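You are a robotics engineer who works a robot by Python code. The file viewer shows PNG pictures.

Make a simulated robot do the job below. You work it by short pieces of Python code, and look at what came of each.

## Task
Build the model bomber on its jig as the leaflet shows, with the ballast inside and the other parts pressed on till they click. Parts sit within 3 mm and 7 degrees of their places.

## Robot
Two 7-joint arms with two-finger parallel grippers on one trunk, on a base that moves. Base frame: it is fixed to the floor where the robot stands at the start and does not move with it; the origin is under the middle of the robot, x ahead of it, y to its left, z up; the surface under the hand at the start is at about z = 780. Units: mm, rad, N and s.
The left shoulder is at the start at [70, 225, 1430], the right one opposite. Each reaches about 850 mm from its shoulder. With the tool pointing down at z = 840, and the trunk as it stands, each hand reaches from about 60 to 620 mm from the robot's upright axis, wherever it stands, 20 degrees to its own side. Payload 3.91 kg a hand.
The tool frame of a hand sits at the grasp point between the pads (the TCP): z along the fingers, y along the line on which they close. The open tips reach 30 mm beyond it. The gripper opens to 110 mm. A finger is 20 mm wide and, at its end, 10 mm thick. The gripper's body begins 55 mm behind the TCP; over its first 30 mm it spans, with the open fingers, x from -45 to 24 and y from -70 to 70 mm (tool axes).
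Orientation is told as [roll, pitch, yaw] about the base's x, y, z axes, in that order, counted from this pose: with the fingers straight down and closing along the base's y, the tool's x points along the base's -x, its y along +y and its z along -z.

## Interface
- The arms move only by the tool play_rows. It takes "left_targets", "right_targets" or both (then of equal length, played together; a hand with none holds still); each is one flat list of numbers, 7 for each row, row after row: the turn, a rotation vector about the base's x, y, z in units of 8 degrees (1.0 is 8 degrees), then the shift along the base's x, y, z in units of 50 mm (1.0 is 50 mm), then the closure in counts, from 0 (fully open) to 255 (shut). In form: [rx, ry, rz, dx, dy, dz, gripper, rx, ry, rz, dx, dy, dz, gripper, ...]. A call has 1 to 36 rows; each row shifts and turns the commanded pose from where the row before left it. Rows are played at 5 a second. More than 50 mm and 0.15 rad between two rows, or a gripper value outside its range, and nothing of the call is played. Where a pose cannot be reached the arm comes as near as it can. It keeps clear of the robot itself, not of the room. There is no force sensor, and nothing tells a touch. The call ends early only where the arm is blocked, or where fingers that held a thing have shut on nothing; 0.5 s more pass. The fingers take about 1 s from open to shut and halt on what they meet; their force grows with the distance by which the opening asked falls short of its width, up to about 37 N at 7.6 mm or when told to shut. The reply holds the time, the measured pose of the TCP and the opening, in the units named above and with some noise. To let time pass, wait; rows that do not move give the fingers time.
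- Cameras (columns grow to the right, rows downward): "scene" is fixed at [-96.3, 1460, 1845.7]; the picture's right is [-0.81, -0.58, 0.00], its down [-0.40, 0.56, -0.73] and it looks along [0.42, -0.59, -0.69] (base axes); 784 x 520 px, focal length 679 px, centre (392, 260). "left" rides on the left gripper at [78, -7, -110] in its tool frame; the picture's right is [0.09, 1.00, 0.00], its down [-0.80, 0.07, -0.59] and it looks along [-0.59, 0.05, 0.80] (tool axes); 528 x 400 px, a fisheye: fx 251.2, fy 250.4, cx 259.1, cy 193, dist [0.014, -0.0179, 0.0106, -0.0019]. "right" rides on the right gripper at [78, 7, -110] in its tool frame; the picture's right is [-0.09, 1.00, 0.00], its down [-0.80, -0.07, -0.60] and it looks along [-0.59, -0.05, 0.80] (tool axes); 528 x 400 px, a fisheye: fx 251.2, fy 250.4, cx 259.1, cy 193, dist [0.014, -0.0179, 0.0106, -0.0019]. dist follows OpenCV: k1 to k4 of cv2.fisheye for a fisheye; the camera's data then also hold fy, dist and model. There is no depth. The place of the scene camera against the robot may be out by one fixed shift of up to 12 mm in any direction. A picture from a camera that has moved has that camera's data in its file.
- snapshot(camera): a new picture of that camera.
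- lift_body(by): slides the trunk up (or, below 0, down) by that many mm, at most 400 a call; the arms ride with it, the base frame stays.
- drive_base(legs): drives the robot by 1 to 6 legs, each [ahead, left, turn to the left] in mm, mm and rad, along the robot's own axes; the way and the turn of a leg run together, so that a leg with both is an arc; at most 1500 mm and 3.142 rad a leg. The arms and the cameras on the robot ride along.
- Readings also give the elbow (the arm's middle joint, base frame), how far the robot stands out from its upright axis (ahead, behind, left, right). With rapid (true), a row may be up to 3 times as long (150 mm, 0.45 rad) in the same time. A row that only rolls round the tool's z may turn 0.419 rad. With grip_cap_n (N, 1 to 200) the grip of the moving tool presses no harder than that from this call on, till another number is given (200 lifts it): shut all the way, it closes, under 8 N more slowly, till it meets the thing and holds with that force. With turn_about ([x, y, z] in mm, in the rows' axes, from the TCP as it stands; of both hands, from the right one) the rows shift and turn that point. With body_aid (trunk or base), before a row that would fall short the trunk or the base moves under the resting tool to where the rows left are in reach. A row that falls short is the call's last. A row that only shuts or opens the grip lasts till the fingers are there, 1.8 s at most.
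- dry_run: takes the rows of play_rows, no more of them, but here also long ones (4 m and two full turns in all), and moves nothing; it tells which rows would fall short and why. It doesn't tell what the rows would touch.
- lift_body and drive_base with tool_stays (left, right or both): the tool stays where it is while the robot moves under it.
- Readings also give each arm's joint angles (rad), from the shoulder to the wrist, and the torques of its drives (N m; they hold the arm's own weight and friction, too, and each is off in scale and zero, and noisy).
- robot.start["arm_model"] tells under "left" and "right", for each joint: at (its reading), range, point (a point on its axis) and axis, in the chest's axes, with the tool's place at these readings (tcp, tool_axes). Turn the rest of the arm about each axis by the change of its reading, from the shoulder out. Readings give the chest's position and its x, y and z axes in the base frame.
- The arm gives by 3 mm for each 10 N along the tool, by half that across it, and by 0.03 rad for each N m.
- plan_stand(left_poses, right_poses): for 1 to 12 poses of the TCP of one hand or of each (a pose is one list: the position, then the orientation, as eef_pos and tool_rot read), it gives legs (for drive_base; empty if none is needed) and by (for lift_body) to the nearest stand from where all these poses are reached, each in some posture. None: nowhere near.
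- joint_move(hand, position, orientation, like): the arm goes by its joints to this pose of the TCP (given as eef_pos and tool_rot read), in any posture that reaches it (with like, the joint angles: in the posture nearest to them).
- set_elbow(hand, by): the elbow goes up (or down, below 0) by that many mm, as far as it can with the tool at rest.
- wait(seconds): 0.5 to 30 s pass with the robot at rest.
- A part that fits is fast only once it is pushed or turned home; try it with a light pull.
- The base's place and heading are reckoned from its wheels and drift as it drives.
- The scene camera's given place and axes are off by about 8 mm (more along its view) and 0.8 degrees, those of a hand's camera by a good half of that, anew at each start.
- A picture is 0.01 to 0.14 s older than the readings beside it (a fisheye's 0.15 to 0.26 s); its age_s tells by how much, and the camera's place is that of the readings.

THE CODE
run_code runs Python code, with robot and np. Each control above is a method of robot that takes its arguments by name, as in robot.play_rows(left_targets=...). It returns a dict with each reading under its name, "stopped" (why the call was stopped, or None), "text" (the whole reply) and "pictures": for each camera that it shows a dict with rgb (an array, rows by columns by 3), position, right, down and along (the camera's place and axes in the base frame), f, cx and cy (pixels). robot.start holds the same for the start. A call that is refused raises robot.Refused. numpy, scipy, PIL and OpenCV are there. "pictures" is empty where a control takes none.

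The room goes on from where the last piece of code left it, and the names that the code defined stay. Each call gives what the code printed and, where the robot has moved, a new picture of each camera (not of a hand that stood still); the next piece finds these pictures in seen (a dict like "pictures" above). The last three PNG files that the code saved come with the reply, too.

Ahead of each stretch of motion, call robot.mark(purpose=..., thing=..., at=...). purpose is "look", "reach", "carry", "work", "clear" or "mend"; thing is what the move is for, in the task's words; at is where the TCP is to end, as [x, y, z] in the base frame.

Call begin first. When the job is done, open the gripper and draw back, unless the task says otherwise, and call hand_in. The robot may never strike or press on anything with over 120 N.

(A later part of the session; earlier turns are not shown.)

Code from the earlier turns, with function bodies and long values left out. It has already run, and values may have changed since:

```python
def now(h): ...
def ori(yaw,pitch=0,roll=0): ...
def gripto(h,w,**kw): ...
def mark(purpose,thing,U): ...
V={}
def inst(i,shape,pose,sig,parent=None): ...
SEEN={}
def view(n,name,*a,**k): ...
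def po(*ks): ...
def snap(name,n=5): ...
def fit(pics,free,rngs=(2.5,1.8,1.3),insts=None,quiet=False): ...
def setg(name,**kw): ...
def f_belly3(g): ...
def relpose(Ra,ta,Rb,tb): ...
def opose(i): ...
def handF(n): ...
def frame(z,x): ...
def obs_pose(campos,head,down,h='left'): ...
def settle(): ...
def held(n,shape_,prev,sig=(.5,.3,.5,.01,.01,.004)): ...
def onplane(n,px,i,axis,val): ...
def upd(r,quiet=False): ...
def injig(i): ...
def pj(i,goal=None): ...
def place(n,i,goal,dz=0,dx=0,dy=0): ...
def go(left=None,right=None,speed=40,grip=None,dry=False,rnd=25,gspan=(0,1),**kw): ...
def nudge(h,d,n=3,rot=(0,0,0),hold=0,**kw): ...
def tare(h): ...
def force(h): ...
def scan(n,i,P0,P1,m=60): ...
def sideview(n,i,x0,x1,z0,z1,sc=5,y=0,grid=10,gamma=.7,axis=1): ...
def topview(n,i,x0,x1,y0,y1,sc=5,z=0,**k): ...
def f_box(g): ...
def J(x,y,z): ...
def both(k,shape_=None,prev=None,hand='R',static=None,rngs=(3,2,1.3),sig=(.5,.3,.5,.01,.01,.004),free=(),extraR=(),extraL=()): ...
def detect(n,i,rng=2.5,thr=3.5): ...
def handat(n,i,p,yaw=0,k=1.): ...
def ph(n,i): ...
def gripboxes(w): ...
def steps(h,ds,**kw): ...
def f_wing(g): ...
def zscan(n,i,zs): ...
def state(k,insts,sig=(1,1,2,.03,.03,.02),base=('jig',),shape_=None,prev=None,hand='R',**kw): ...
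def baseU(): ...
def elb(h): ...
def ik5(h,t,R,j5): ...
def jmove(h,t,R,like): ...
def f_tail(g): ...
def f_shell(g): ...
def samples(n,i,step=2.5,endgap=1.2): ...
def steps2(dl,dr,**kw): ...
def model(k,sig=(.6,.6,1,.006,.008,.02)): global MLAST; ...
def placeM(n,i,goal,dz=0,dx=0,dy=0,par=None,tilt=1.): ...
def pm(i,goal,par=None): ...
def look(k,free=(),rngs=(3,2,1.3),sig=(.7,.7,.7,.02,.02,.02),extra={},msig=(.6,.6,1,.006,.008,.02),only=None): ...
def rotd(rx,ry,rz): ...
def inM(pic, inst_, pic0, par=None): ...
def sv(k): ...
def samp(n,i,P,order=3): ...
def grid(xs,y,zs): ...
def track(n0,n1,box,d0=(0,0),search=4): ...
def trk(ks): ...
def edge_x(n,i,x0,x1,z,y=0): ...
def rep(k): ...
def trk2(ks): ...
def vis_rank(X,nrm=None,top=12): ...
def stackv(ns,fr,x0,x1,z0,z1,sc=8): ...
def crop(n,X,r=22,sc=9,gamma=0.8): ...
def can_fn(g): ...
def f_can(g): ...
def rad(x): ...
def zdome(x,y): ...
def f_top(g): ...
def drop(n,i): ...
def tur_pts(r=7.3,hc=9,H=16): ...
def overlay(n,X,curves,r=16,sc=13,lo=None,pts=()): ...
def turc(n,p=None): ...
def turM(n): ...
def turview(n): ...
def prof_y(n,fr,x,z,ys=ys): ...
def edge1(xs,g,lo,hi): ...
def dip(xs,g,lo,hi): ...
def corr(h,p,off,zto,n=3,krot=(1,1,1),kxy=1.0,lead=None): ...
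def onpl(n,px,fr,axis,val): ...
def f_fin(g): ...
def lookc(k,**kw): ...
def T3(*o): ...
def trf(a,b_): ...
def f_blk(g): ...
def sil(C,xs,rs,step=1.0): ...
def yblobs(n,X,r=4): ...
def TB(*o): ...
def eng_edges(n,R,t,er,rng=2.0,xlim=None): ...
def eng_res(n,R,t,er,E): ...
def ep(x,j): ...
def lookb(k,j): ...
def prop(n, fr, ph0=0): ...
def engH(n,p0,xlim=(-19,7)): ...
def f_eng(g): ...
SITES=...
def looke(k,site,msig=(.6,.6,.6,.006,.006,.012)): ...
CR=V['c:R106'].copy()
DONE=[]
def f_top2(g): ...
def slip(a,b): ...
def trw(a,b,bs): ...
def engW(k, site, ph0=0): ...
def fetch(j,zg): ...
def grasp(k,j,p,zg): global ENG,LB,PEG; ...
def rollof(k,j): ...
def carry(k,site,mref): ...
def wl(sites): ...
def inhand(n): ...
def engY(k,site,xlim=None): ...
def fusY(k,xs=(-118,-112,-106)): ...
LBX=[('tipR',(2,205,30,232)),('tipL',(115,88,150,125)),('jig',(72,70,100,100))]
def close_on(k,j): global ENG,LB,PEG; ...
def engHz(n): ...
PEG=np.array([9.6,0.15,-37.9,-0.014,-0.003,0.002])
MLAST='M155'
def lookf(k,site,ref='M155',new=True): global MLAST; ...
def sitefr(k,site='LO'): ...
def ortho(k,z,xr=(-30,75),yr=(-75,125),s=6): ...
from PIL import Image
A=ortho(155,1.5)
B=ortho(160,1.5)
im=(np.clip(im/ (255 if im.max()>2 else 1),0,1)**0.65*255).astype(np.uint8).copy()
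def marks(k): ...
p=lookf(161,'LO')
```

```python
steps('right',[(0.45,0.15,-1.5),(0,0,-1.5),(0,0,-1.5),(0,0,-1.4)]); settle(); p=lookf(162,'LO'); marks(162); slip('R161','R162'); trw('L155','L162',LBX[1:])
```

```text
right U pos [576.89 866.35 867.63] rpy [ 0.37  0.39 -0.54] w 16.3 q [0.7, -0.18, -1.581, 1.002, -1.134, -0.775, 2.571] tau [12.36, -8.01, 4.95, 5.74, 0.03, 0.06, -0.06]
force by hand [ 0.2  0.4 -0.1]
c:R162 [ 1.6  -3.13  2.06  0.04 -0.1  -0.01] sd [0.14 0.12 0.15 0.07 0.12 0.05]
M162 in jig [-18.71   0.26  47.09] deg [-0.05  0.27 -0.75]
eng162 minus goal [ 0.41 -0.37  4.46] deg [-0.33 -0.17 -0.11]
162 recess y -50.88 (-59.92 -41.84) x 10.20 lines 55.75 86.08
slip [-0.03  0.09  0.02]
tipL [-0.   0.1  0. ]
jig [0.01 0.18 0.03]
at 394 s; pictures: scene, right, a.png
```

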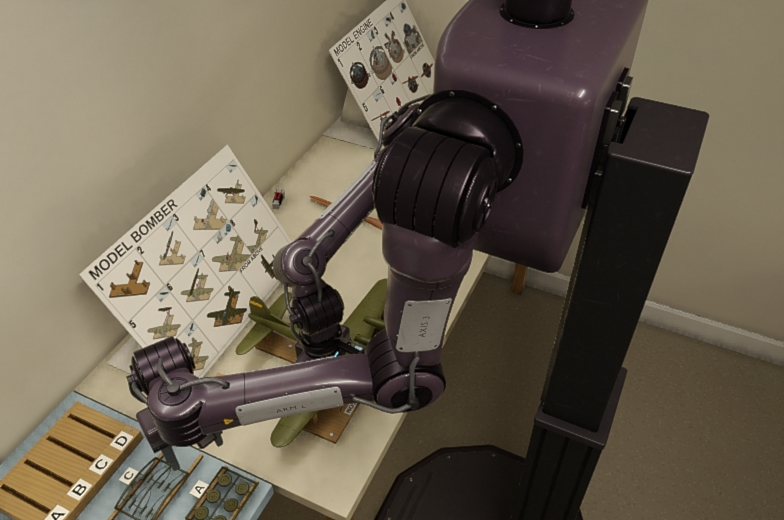

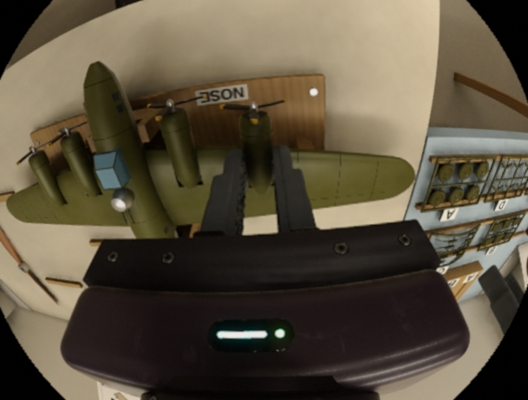

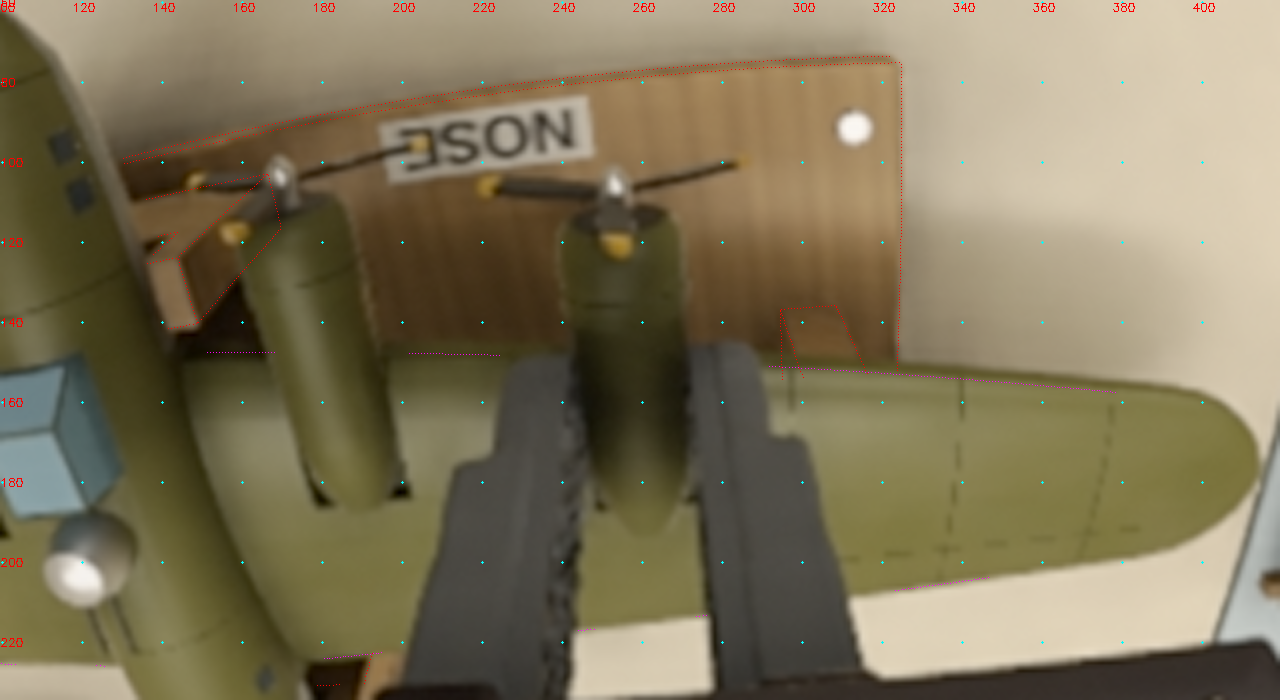

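```python
steps('right',[(0.05,-0.35,-1.3,0,0.2,0),(0.1,0,-1.3,0,0.2,0),(0.1,0,-1.3,0,0.2,0)]); settle(); p=lookf(163,'LO'); marks(163); slip('R161','R163'); trw('L155','L163',LBX[1:]); engW(163,'LO'); engW(163,'LI')
```

```text
right U pos [576.1  866.05 864.81] rpy [ 0.27  0.79 -0.55] w 16.3 q [0.698, -0.185, -1.581, 0.981, -1.126, -0.764, 2.555] tau [11.93, -6.12, 4.44, 4.94, -0.13, -0.35, -0.01]
force by hand [ 1.  -1.2 -2.2]
c:R163 [ 2.45 -2.79  1.77  0.08 -0.11  0.01] sd [0.13 0.11 0.14 0.06 0.12 0.05]
M163 in jig [-18.71   0.26  47.09] deg [-0.05  0.27 -0.75]
eng163 minus goal [-0.05 -0.42  0.76] deg [-0.27  0.23 -0.11]
163 recess y -51.06 (-60.17 -41.94) x 10.12 lines 55.51 85.73
slip [-0.09  0.1   0.08]
tipL [0.14 0.62 0.  ]
jig [0.   0.32 0.04]
163 tips [[-39.16, -0.41], [-38.71, -19.64], [-39.08, 18.26]] tail 22.54
163 tips [[-39.92, -2.47], [-40.67, -21.0], [-39.52, 19.27]] tail 21.78
at 396 s; pictures: scene, right, a.png
```

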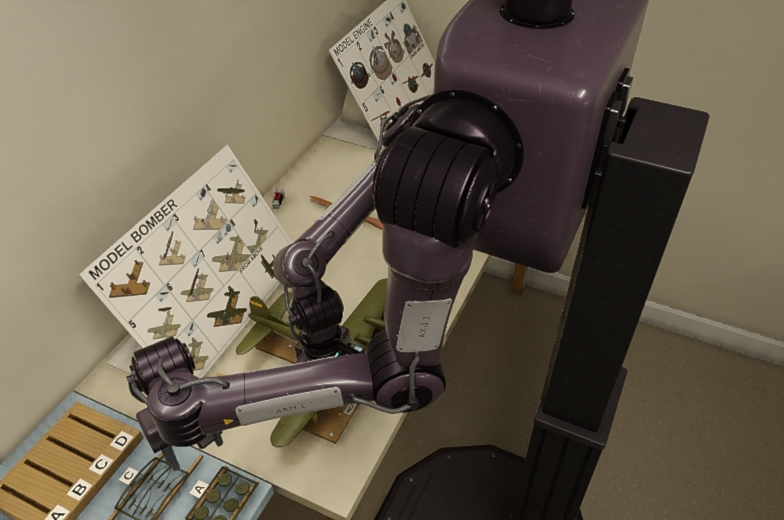

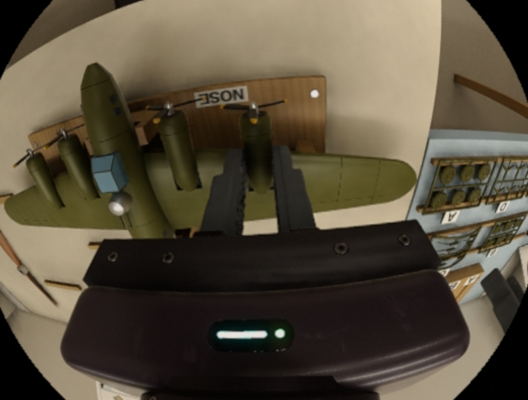

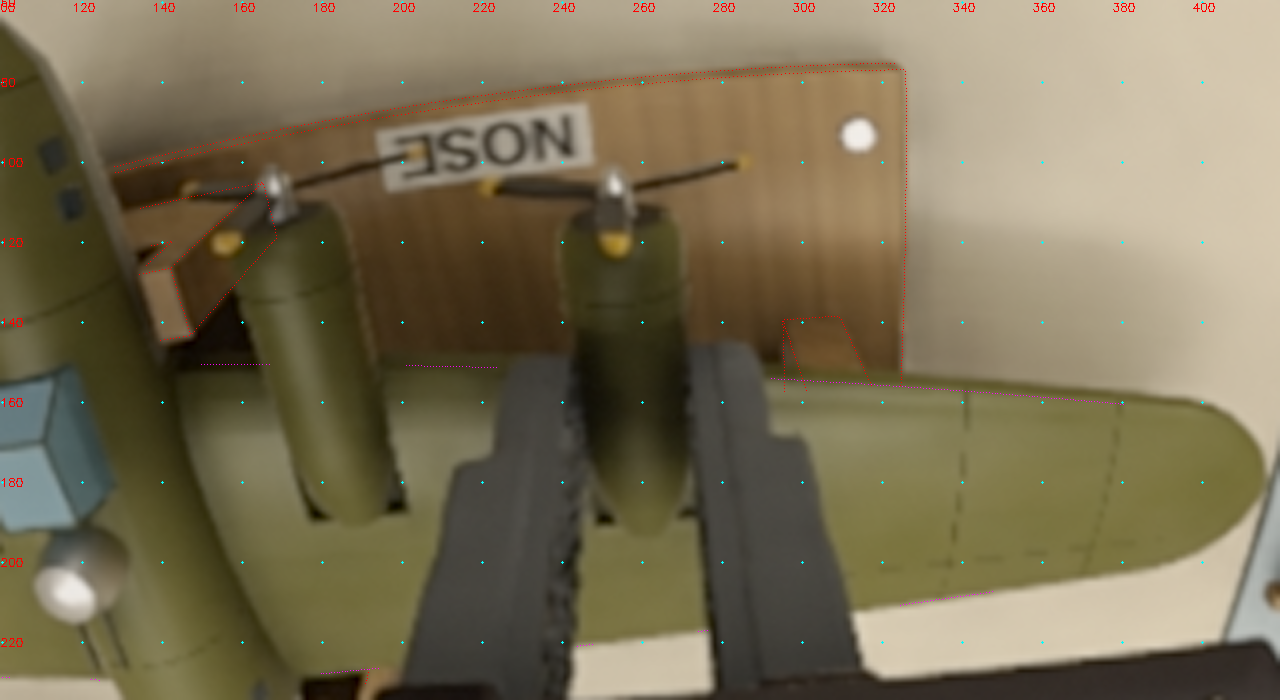

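```python
mark('work','engine',[576,866,863])
steps('right',[(0.25,-0.15,-1.7,0,0.2,0),(0.1,0,-1.7,0,0.2,0),(0.05,0,-1.7),(0,0,-1.7),(0,0,-1.7),(0,0,-1.5)]); settle(); p=lookf(164,'LO'); marks(164); slip('R161','R164'); trw('L155','L164',LBX[1:]); engW(164,'LO'); engW(164,'LI'); engHz('R163'); engHz('R164')
```

```text
right U pos [576.8  864.83 864.95] rpy [ 0.11  1.23 -0.56] w 16.4 q [0.696, -0.202, -1.574, 0.948, -1.127, -0.756, 2.538] tau [7.53, -3.22, 1.79, 0.42, 1.51, 0.05, -0.16]
force by hand [  3.6   6.4 -28.4]
c:R164 [ 1.95 -1.41  0.92  0.09 -0.06  0.07] sd [0.13 0.11 0.14 0.06 0.12 0.05]
M164 in jig [-18.71   0.26  47.09] deg [-0.05  0.27 -0.75]
eng164 minus goal [-0.05 -0.33  0.31] deg [-0.57  0.77 -0.02]
164 recess y -50.92 (-59.98 -41.85) x 10.04 lines 55.45 85.70
slip [-0.13 -0.2   0.1 ]
tipL [1.51 0.57 0.01]
jig [0.75 0.15 0.05]
164 tips [[-39.29, -0.56], [-38.82, -19.56], [-39.18, 18.14]] tail 22.12
164 tips [[-40.21, -2.32], [-41.02, -20.62], [-39.41, 19.36]] tail 21.69
R163 top [-39.93   0.3 ] low [-39.32  -0.32] span 37.59 tail 21.62 len 61.55
R164 top [-40.28  -0.01] low [-39.35  -0.32] span 37.4 tail 21.65 len 61.93
at 398 s; pictures: scene, a.png
```

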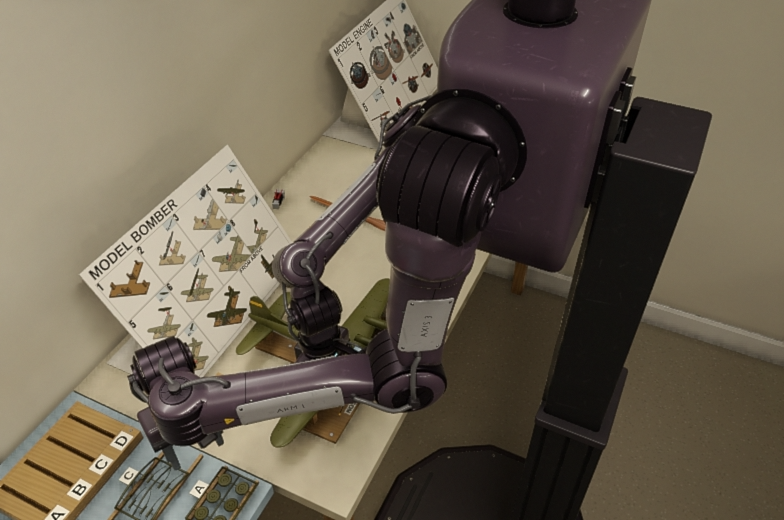

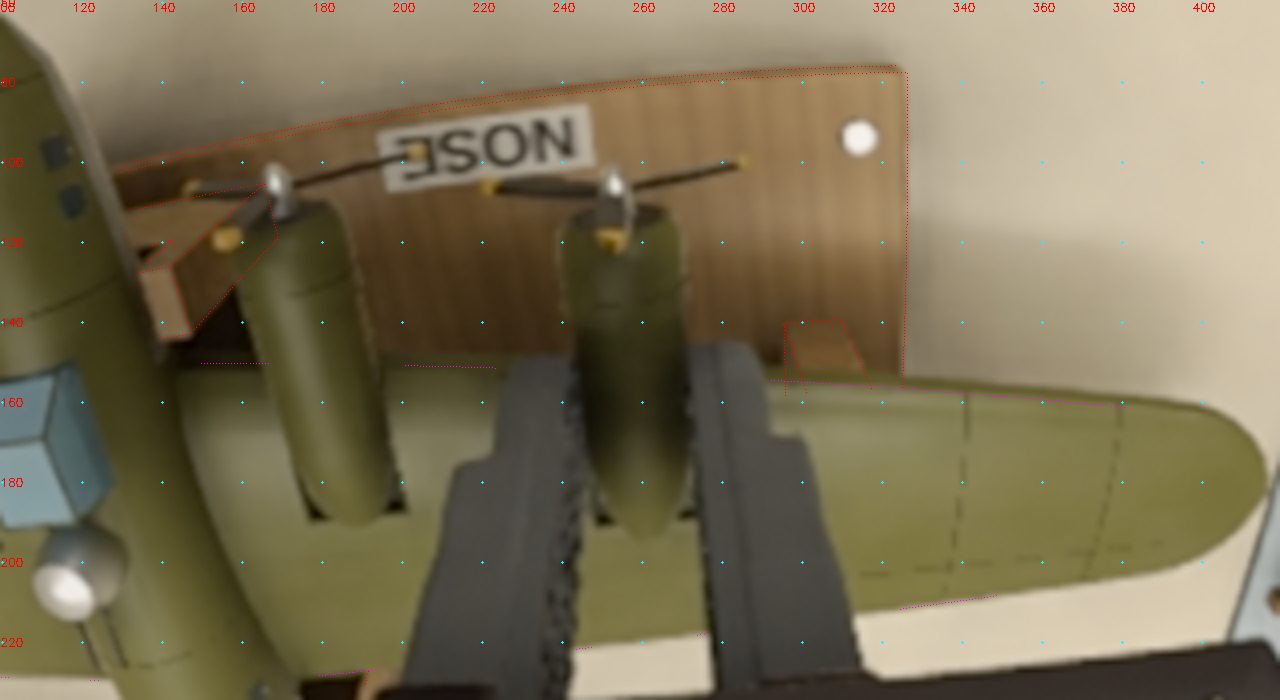

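```python
steps('right',[(0,0,3.3),(0,0,3.3),(0,0,3.0),(0,0,1.6),(0,0,1.6)]); settle(); MLAST='M155'; p=looke(165,'LO',msig=(.3,.3,1,.02,.01,.006)); slip('R164','R165'); trw('L155','L165',LBX[1:]); engW(165,'LO'); engW(165,'LI'); marks(165)
print('recess LI',track('R164','R165',(172,180,205,196),(0,0),3),'nose label',track('R164','R165',(210,84,246,98),(0,0),3),'tip',track('R164','R165',(385,155,420,205),(0,0),3))
```

```text
right U pos [576.94 864.1  865.82] rpy [ 0.35  1.61 -0.51] w 16.6 q [0.712, -0.188, -1.592, 0.977, -1.138, -0.735, 2.571] tau [13.65, -6.38, 5.2, 5.55, -0.21, -0.49, -0.03]
force by hand [ 1.8 -2.2  2.3]
c:R165 [ 1.94 -1.13  1.28  0.21  0.26  0.33] sd [0.19 0.13 0.18 0.07 0.15 0.08]
M165 in jig [-19.65  -0.15  48.03] deg [ 0.01 -0.5  -0.97]
eng165 minus goal [ 0.1  -0.33  1.23] deg [-0.23  2.21  0.52]
slip [ 0.07 -0.05  0.01]
tipL [-0.65  1.12  0.  ]
jig [0.1  0.16 0.04]
165 tips [[-37.86, -1.22], [-38.22, -20.52], [-38.87, 17.89]] tail 22.64
165 tips [[-37.5, -2.41], [-39.52, -22.53], [-38.7, 18.52]] tail 22.63
165 recess y -50.84 (-59.95 -41.74) x 10.96 lines 55.99 86.58
recess LI [ 0.222 -0.115  0.005] nose label [ 0.306 -0.081  0.005] tip [-0.436 -0.036  0.032]
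at 400 s; pictures: scene, a.png
```

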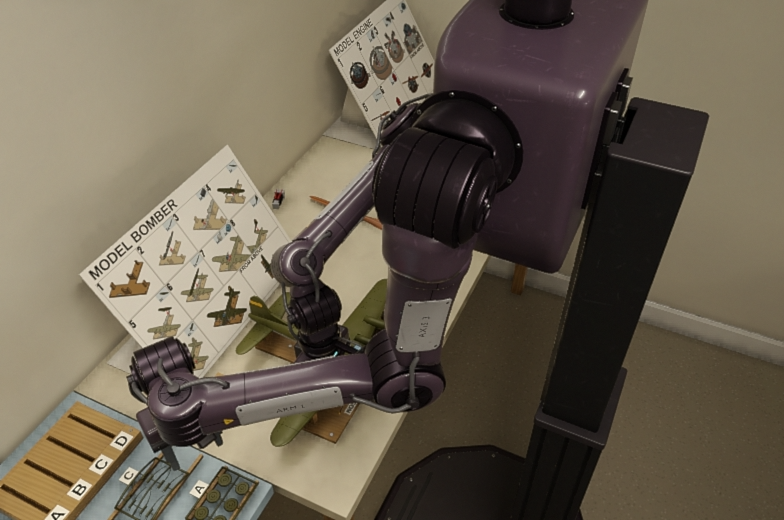

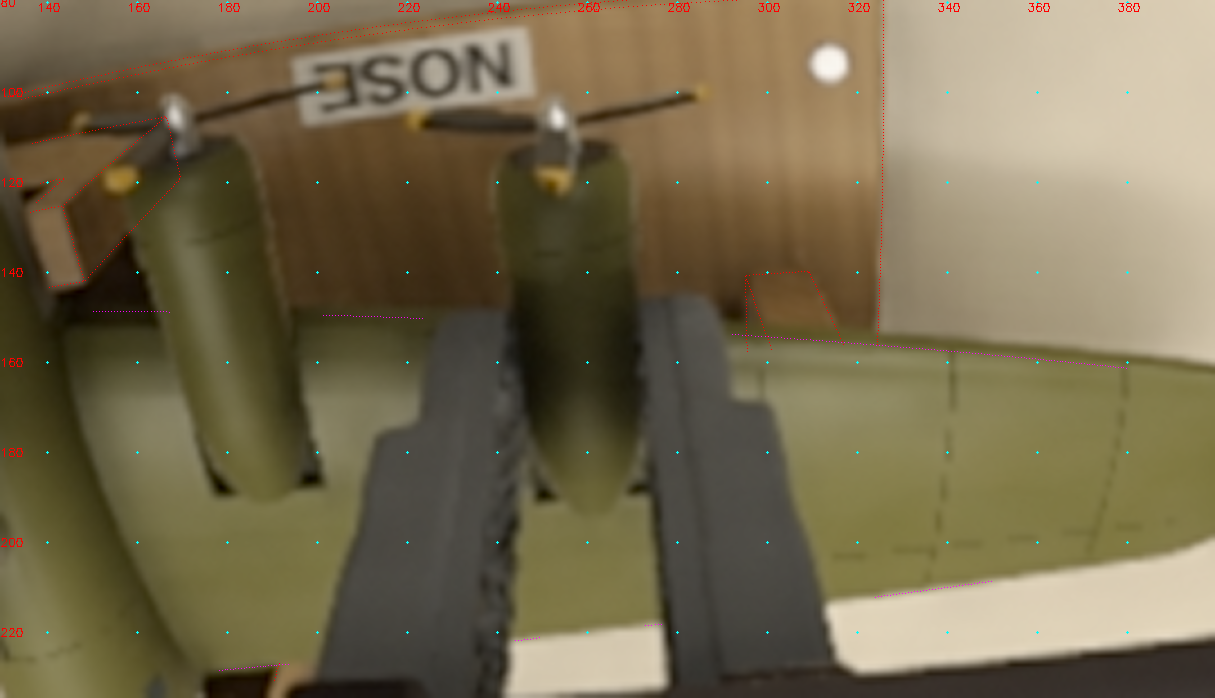

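```python
steps('right',[(0,0,1.1),(0,0,1.1)]); settle(); MLAST='M155'; p=looke(166,'LO',msig=(.3,.3,1,.02,.01,.006)); slip('R164','R166'); trw('L155','L166',LBX[1:]); engW(166,'LO'); engW(166,'LI'); marks(166)
print('recess LI',track('R164','R166',(172,180,205,196),(0,0),3),'jig dot',track('R164','R166',(306,86,322,101),(0,0),3),'tip',track('R164','R166',(385,155,420,205),(0,0),3),'TE',track('R164','R166',(246,212,276,226),(0,0),3))
```

```text
right U pos [577.46 865.95 867.7 ] rpy [ 0.36  1.63 -0.66] w 16.6 q [0.712, -0.187, -1.587, 0.984, -1.145, -0.738, 2.578] tau [13.82, -6.68, 5.54, 5.83, -0.24, -0.56, 0.02]
force by hand [ 1.9 -2.4  3.8]
c:R166 [ 1.5  -2.86  1.47  0.15  0.24  0.48] sd [0.2  0.14 0.19 0.08 0.15 0.08]
M166 in jig [-19.48  -0.13  48.83] deg [ 0.49 -0.35 -0.94]
eng166 minus goal [ 0.08 -0.22  1.51] deg [-0.79  2.03  0.48]
slip [-0.04 -0.08  0.02]
tipL [-1.74  2.41  0.02]
jig [0.08 0.19 0.03]
166 tips [[-37.83, -1.16], [-38.23, -20.61], [-38.86, 17.94]] tail 22.99
166 tips [[-37.51, -2.39], [-39.88, -22.4], [-38.87, 18.47]] tail 22.57
166 recess y -51.10 (-60.43 -41.78) x 10.98 lines 56.16 86.71
recess LI [ 0.329 -0.547  0.008] jig dot [-1.298 -1.278  0.005] tip [-0.797  0.331  0.138] TE [-0.127 -0.292  0.002]
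at 401 s; pictures: scene, a.png
```

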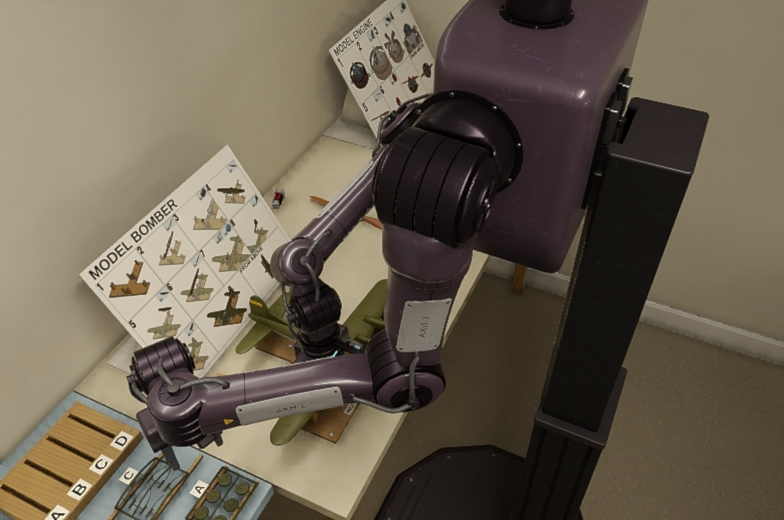

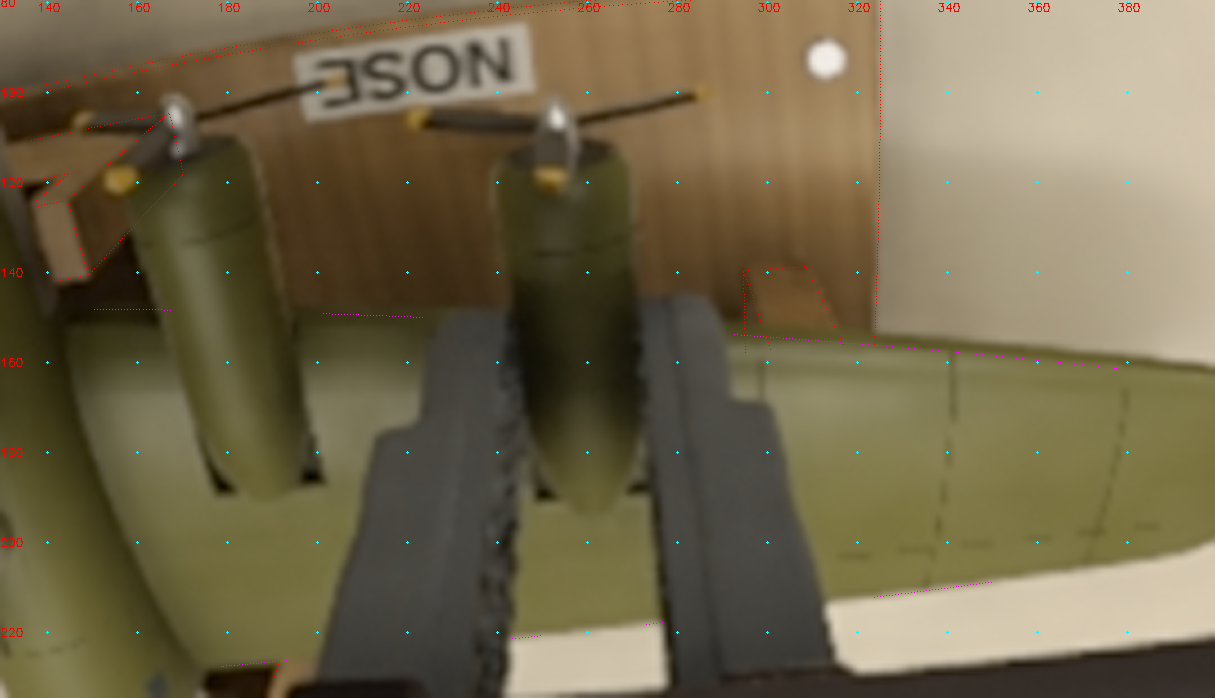

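```python
steps('right',[(0,0,-1.8),(0,0,-1.8),(0,0,-1.6)])
mark('clear','engine',[545,765,1000]); gripto('right',26); settle(); p=lookf(167,'LO'); engW(167,'LO'); trw('L155','L167',LBX[1:])
Rr,tr=now('right')
go(right=[(np.array([tr[0],tr[1],935.]),None),(np.array([545,765,1000.]),ori(0))],speed=28,rnd=18); settle()
snap('R168'); snap('L168'); trw('L155','L168',LBX[1:])
im=Image.fromarray(robot.snapshot(camera='right')['pictures']['right']['rgb']); im.crop((100,60,430,280)).resize((1320,880),Image.LANCZOS).save('a.png')
im=Image.fromarray(robot.snapshot(camera='left')['pictures']['left']['rgb']); im.resize((1320,1000),Image.LANCZOS).save('b.png')
im=Image.fromarray(robot.snapshot(camera='scene')['pictures']['scene']['rgb']); im.crop((70,130,430,460)).resize((1260,1155),Image.LANCZOS).save('c.png')
```

```text
right U pos [577.84 866.19 865.77] rpy [ 0.18  1.44 -0.59] w 16.2 q [0.709, -0.195, -1.592, 0.965, -1.134, -0.737, 2.566] tau [12.38, -5.93, 4.52, 4.85, 0.02, -0.23, -0.09]
force by hand [ 1.4 -0.6 -2.9]
right U pos [577.79 864.93 864.22] rpy [ 0.16  1.55 -0.57] w 26.3 q [0.709, -0.195, -1.592, 0.962, -1.134, -0.737, 2.564] tau [11.91, -7.78, 5.05, 5.62, -0.1, 0.07, -0.02]
c:R167 [ 1.85 -1.91  1.34  0.04  0.05  0.06] sd [0.14 0.12 0.15 0.06 0.12 0.05]
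M167 in jig [-18.71   0.26  47.09] deg [-0.05  0.27 -0.75]
eng167 minus goal [ 0.46 -0.75 -0.09] deg [-0.55  1.16 -0.03]
167 tips [[-39.09, -0.64], [-38.73, -20.26], [-39.29, 18.68]] tail 22.36
tipL [0.18 0.43 0.  ]
jig [0.09 0.19 0.04]
Traceback (most recent call last):
  File "code227", line 4, in <module>
    go(right=[(np.array([tr[0],tr[1],935.]),None),(np.array([545,765,1000.]),ori(0))],speed=28,rnd=18); settle()
    ~~^^^^^^^^^^^^^^^^^^^^^^^^^^^^^^^^^^^^^^^^^^^^^^^^^^^^^^^^^^^^^^^^^^^^^^^^^^^^^^^^^^^^^^^^^^^^^^^^
  File "code33", line 9, in go
    if 'every row' not in tx: raise RuntimeError(tx)
                              ^^^^^^^^^^^^^^^^^^^^^^
RuntimeError: right hand would fall short: row 7, 8, 9 (row 7: joint 5, 7 at its end (1 is at the shoulder); short by 27.0 mm and 0.017 rad; another posture of the arm reaches the last pose; with body_aid the robot looks for a place from which the rows are in reach)
at 403 s; pictures: scene, right, a.png
```

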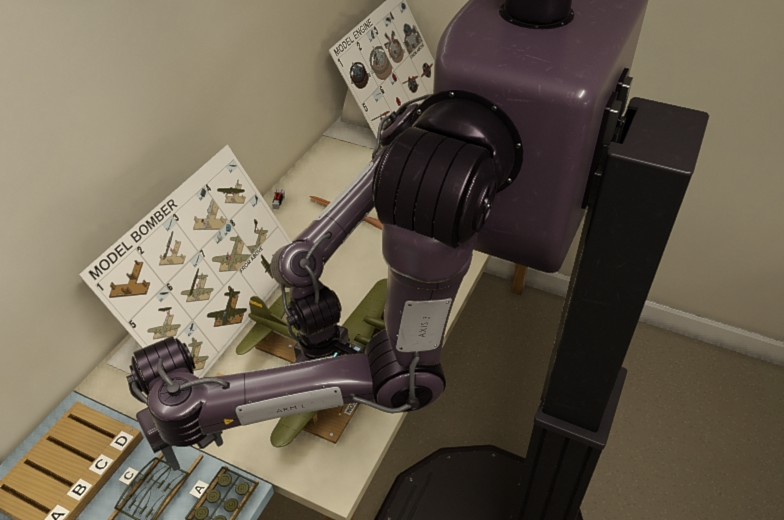

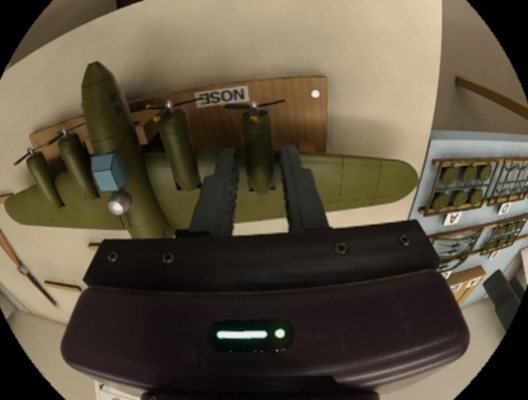

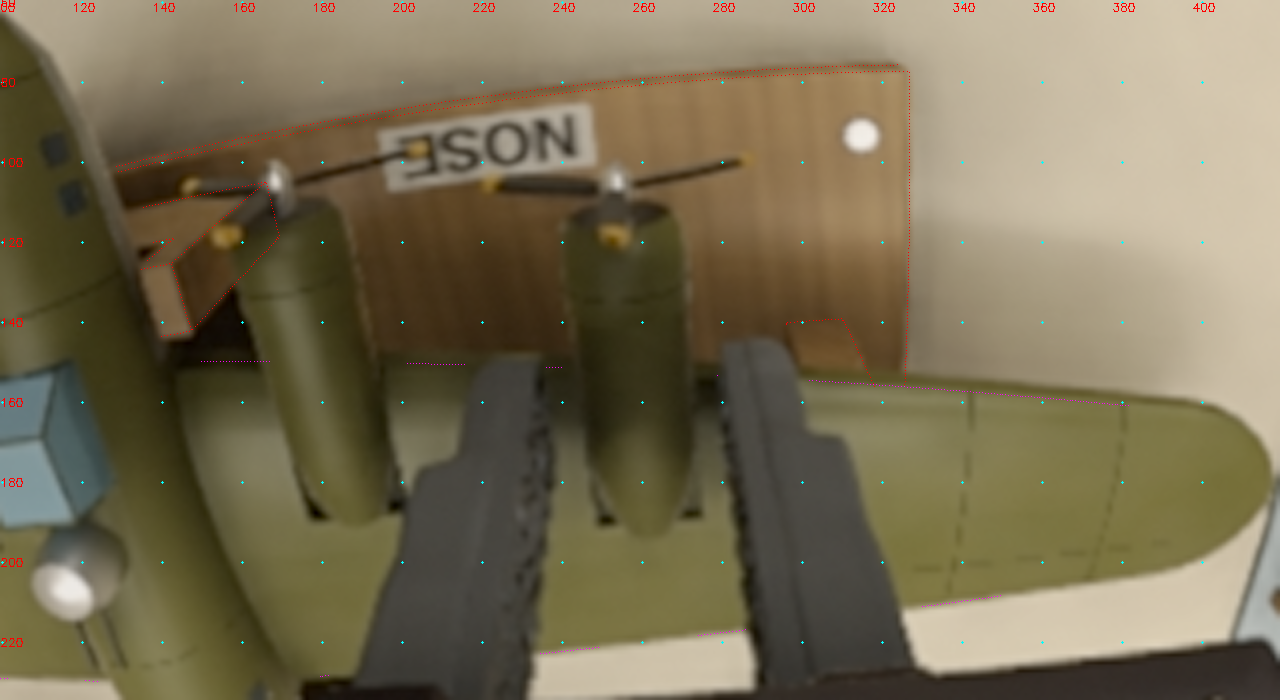

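```python
DONE.append('LO')
Rr,tr=now('right')
C=[((578,864,1000),0),((600,800,990),0),((620,770,1000),0),((590,770,990),20),((590,770,990),-20),((560,700,960),0),((560,640,970),0),((560,600,980),15),((560,600,980),-15)]
for P_,y_ in C:
    try:
        go(right=[(np.array([tr[0],tr[1],935.]),None),(np.array(P_,float),ori(y_))],speed=28,rnd=18,dry=True); print(P_,y_,'ok')
    except Exception as e: print(P_,y_,str(e)[:150])
```

```text
8 right hand would fall short: row 7, 8 (row 7: joint 5, 7 at its end (1 is at the shoulder); short by 16.0 mm and 0.017 rad; another posture of the arm reaches the last pose; with body_aid the robot looks for a place from which the
(578, 864, 1000) 0 ok
9 right hand would fall short: row 9 (row 9: joint 5, 7 at its end (1 is at the shoulder); short by 6.0 mm and 0.0 rad; another posture of the arm reaches the last pose; with body_aid the robot looks for a place from which the rows 
(600, 800, 990) 0 ok
10 every row is in reach
(620, 770, 1000) 0 ok
9 every row is in reach
(590, 770, 990) 20 ok
9 right hand would fall short: row 6, 7, 8, 9 (row 6: joint 5, 7 at its end (1 is at the shoulder); short by 26.0 mm and 0.087 rad; another posture of the arm reaches the last pose; with body_aid the robot looks for a place from whi
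(590, 770, 990) -20 ok
11 every row is in reach
(560, 700, 960) 0 ok
14 every row is in reach
(560, 640, 970) 0 ok
15 every row is in reach
(560, 600, 980) 15 ok
15 right hand would fall short: row 8, 10 (row 8: joint 5, 7 at its end (1 is at the shoulder); short by 18.0 mm and 0.017 rad; another posture of the arm reaches the last pose; with body_aid the robot looks for a place from which th
(560, 600, 980) -15 ok
at 403 s; pictures: scene
```

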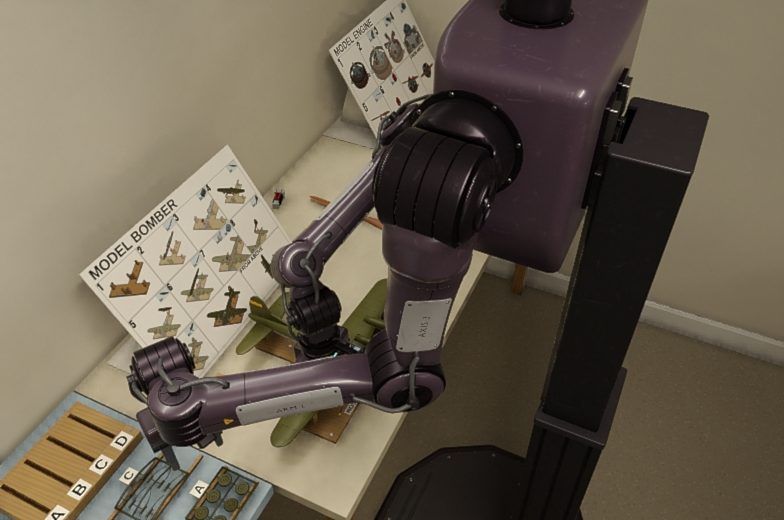

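```python
Rr,tr=now('right'); P_,y_=(590,660,1000),20
if not go(right=[(np.array([tr[0],tr[1],935.]),Rr if False else None),(np.array(P_,float),ori(y_))],speed=28,rnd=18,dry=True): P_,y_=(560,600,980),15
mark('clear','engine',list(P_))
go(right=[(np.array([tr[0],tr[1],935.]),ori(0)),(np.array(P_,float),ori(y_))],speed=28,rnd=18,grip={'right':60},gspan=(0.4,1)); settle()
snap('R168'); snap('L168'); trw('L155','L168',LBX[1:])
im=Image.fromarray(robot.snapshot(camera='right')['pictures']['right']['rgb']); im.crop((130,60,460,280)).resize((1320,880),Image.LANCZOS).save('a.png')
im=Image.fromarray(robot.snapshot(camera='left')['pictures']['left']['rgb']); im.resize((1320,1000),Image.LANCZOS).save('b.png')
im=Image.fromarray(robot.snapshot(camera='scene')['pictures']['scene']['rgb']); im.crop((70,130,430,460)).resize((1260,1155),Image.LANCZOS).save('c.png')
```

```text
13 every row is in reach
right U pos [ 591.52  660.83 1000.35] rpy [ 0.34  0.16 19.73] w 60.2 q [1.257, 0.478, -1.862, 1.977, -1.267, -0.426, 2.688] tau [13.4, -0.32, 6.69, 3.6, -0.05, -0.12, 0.05]
tipL [0.45 0.24 0.  ]
jig [ 0.26 -0.12  0.01]
at 407 s; pictures: scene, right, a.png, b.png, c.png
```

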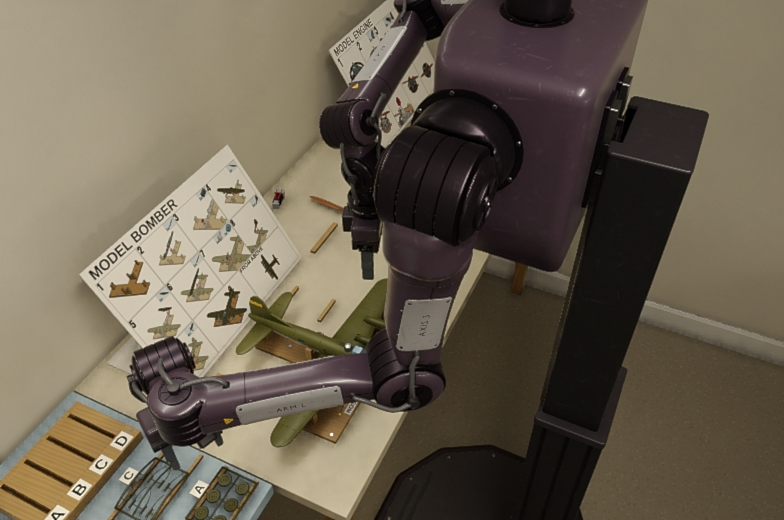

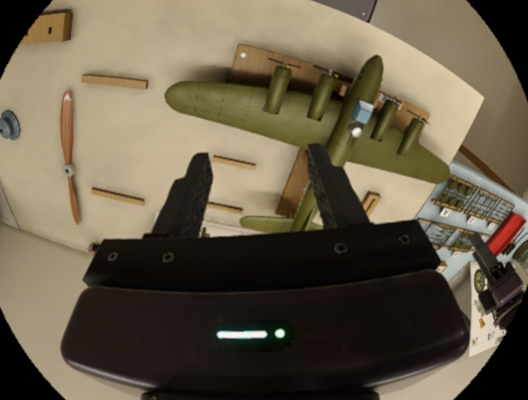

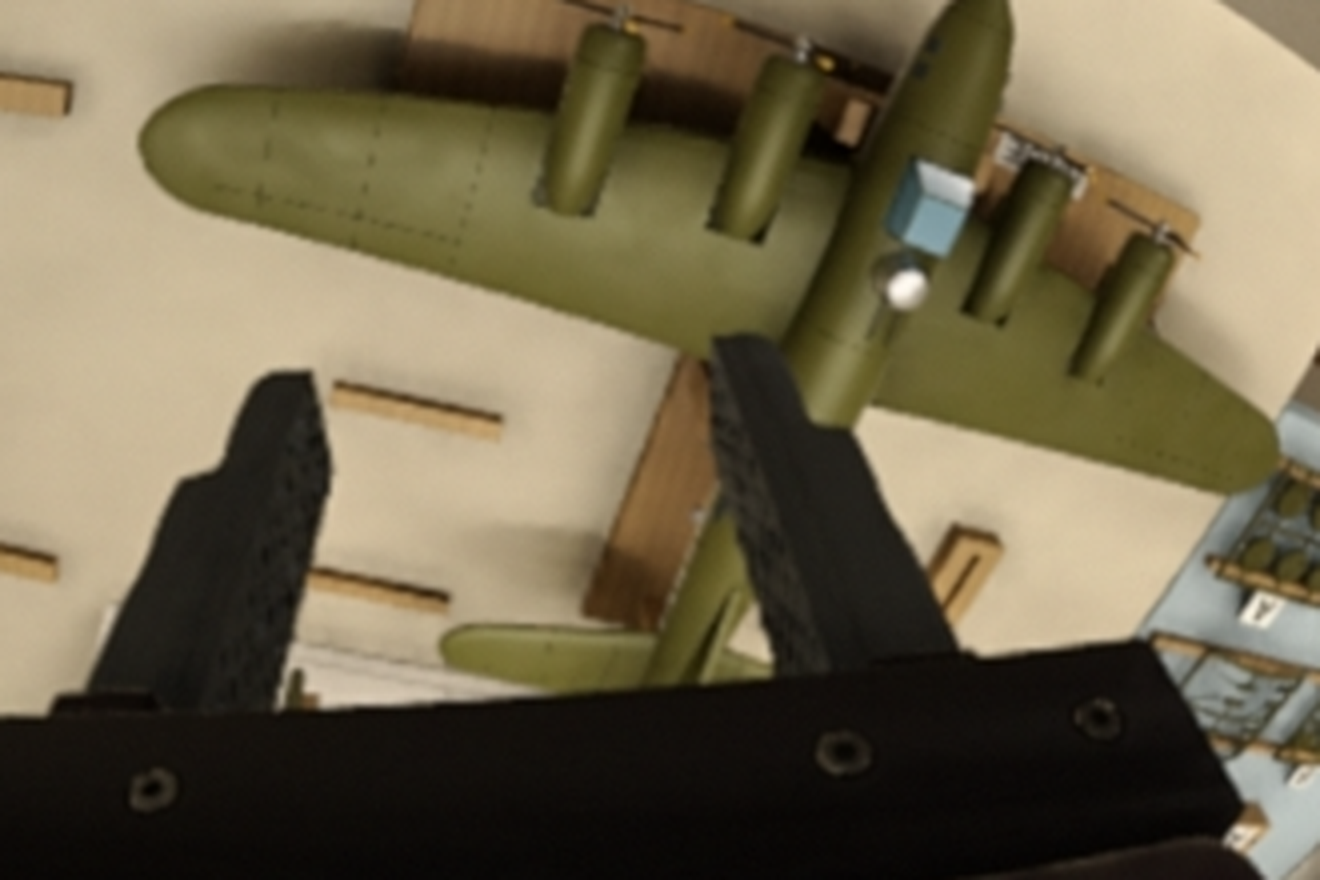

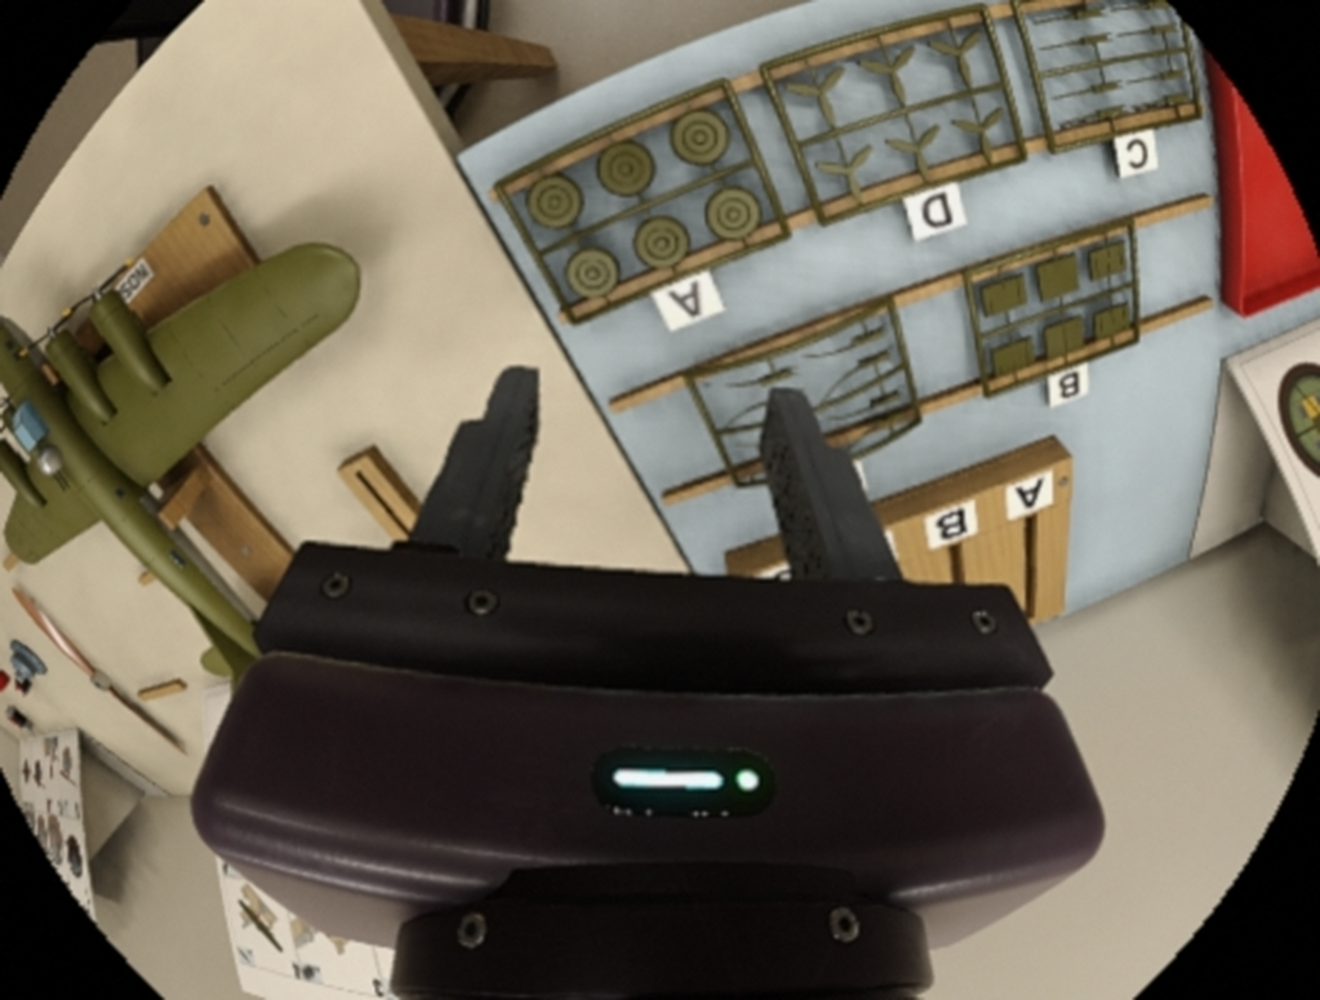

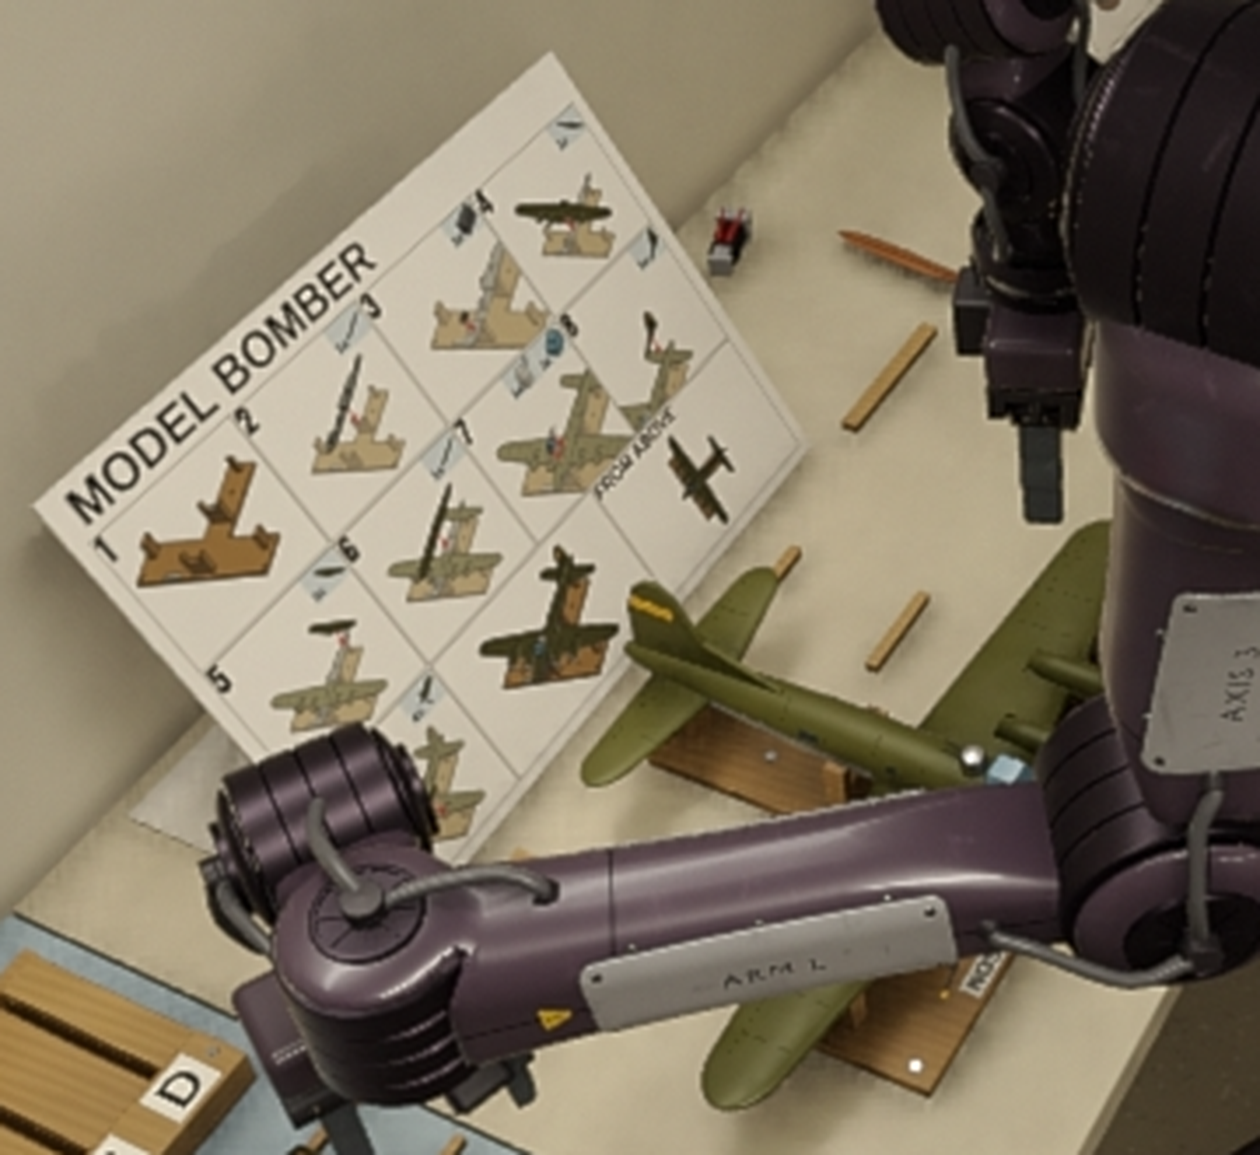

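```python
MLAST='M155'; n='R168'; o=model(168,(1,1,1.5,.01,.01,.015)); SEEN[n]=['jig']+o; V['c:'+n]=CR.copy()
fit([n],['c:'+n],rngs=(6,4,3),quiet=True); fit([n],['c:'+n,'o:M168'],rngs=(3,2,1.3),quiet=True); po('c:'+n); pj('M168')
for s in DONE:
    try: engY(168,s)
    except Exception as e: print(s,e)
view(n,'a.png',(150,30,470,240),4,gamma=0.7)
```

```text
c:R168 [ 1.31 -0.61 -0.03 -0.01 -0.18 -0.1 ] sd [0.51 0.41 0.42 0.11 0.13 0.06]
M168 in jig [-19.05  -0.56  47.92] deg [ 0.37 -0.15 -0.77]
RO engine y 0.90 yaw -1.57 86
RI engine y 0.95 yaw -1.79 79
LI engine y 1.09 yaw -0.04 72
LO engine y 0.74 yaw -0.89 71
at 407 s; pictures: a.png
```

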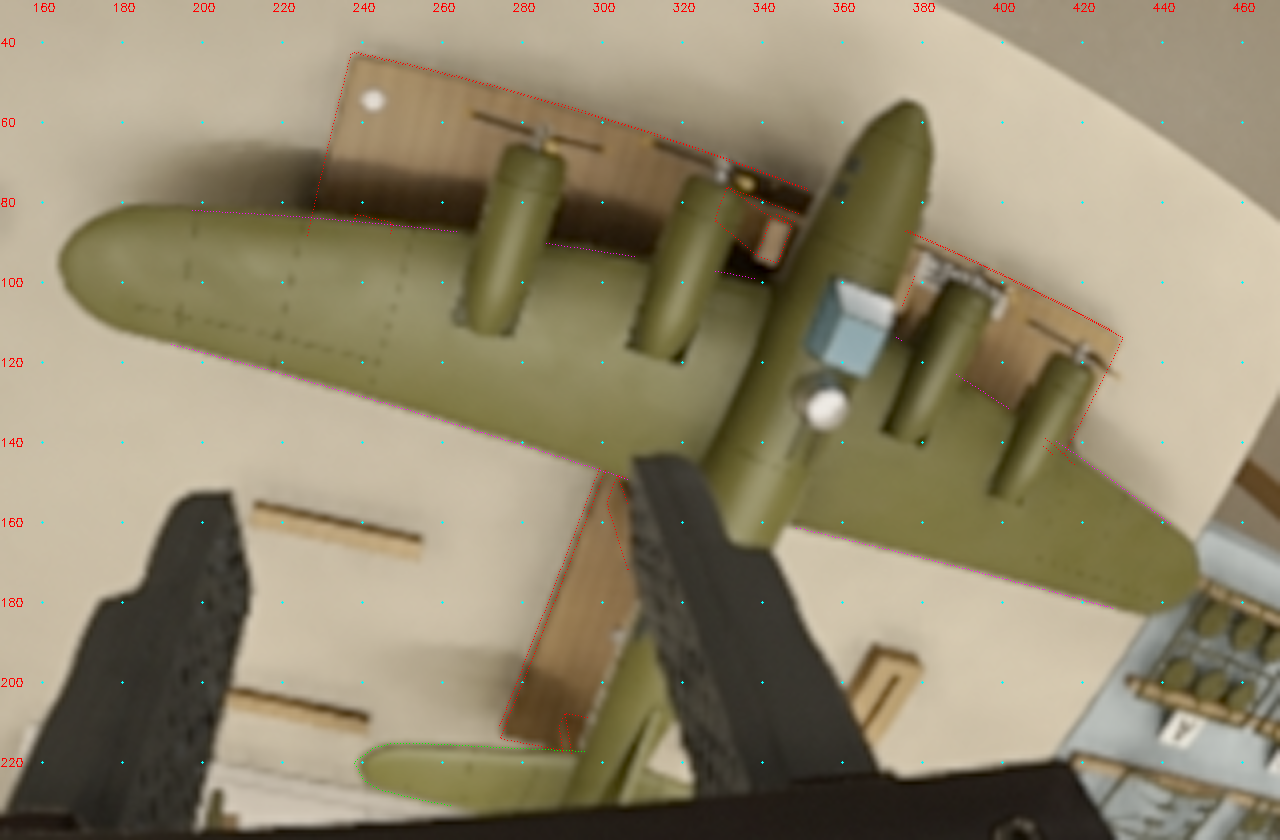

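Request:
hand_in()

```text
Handed in.
```

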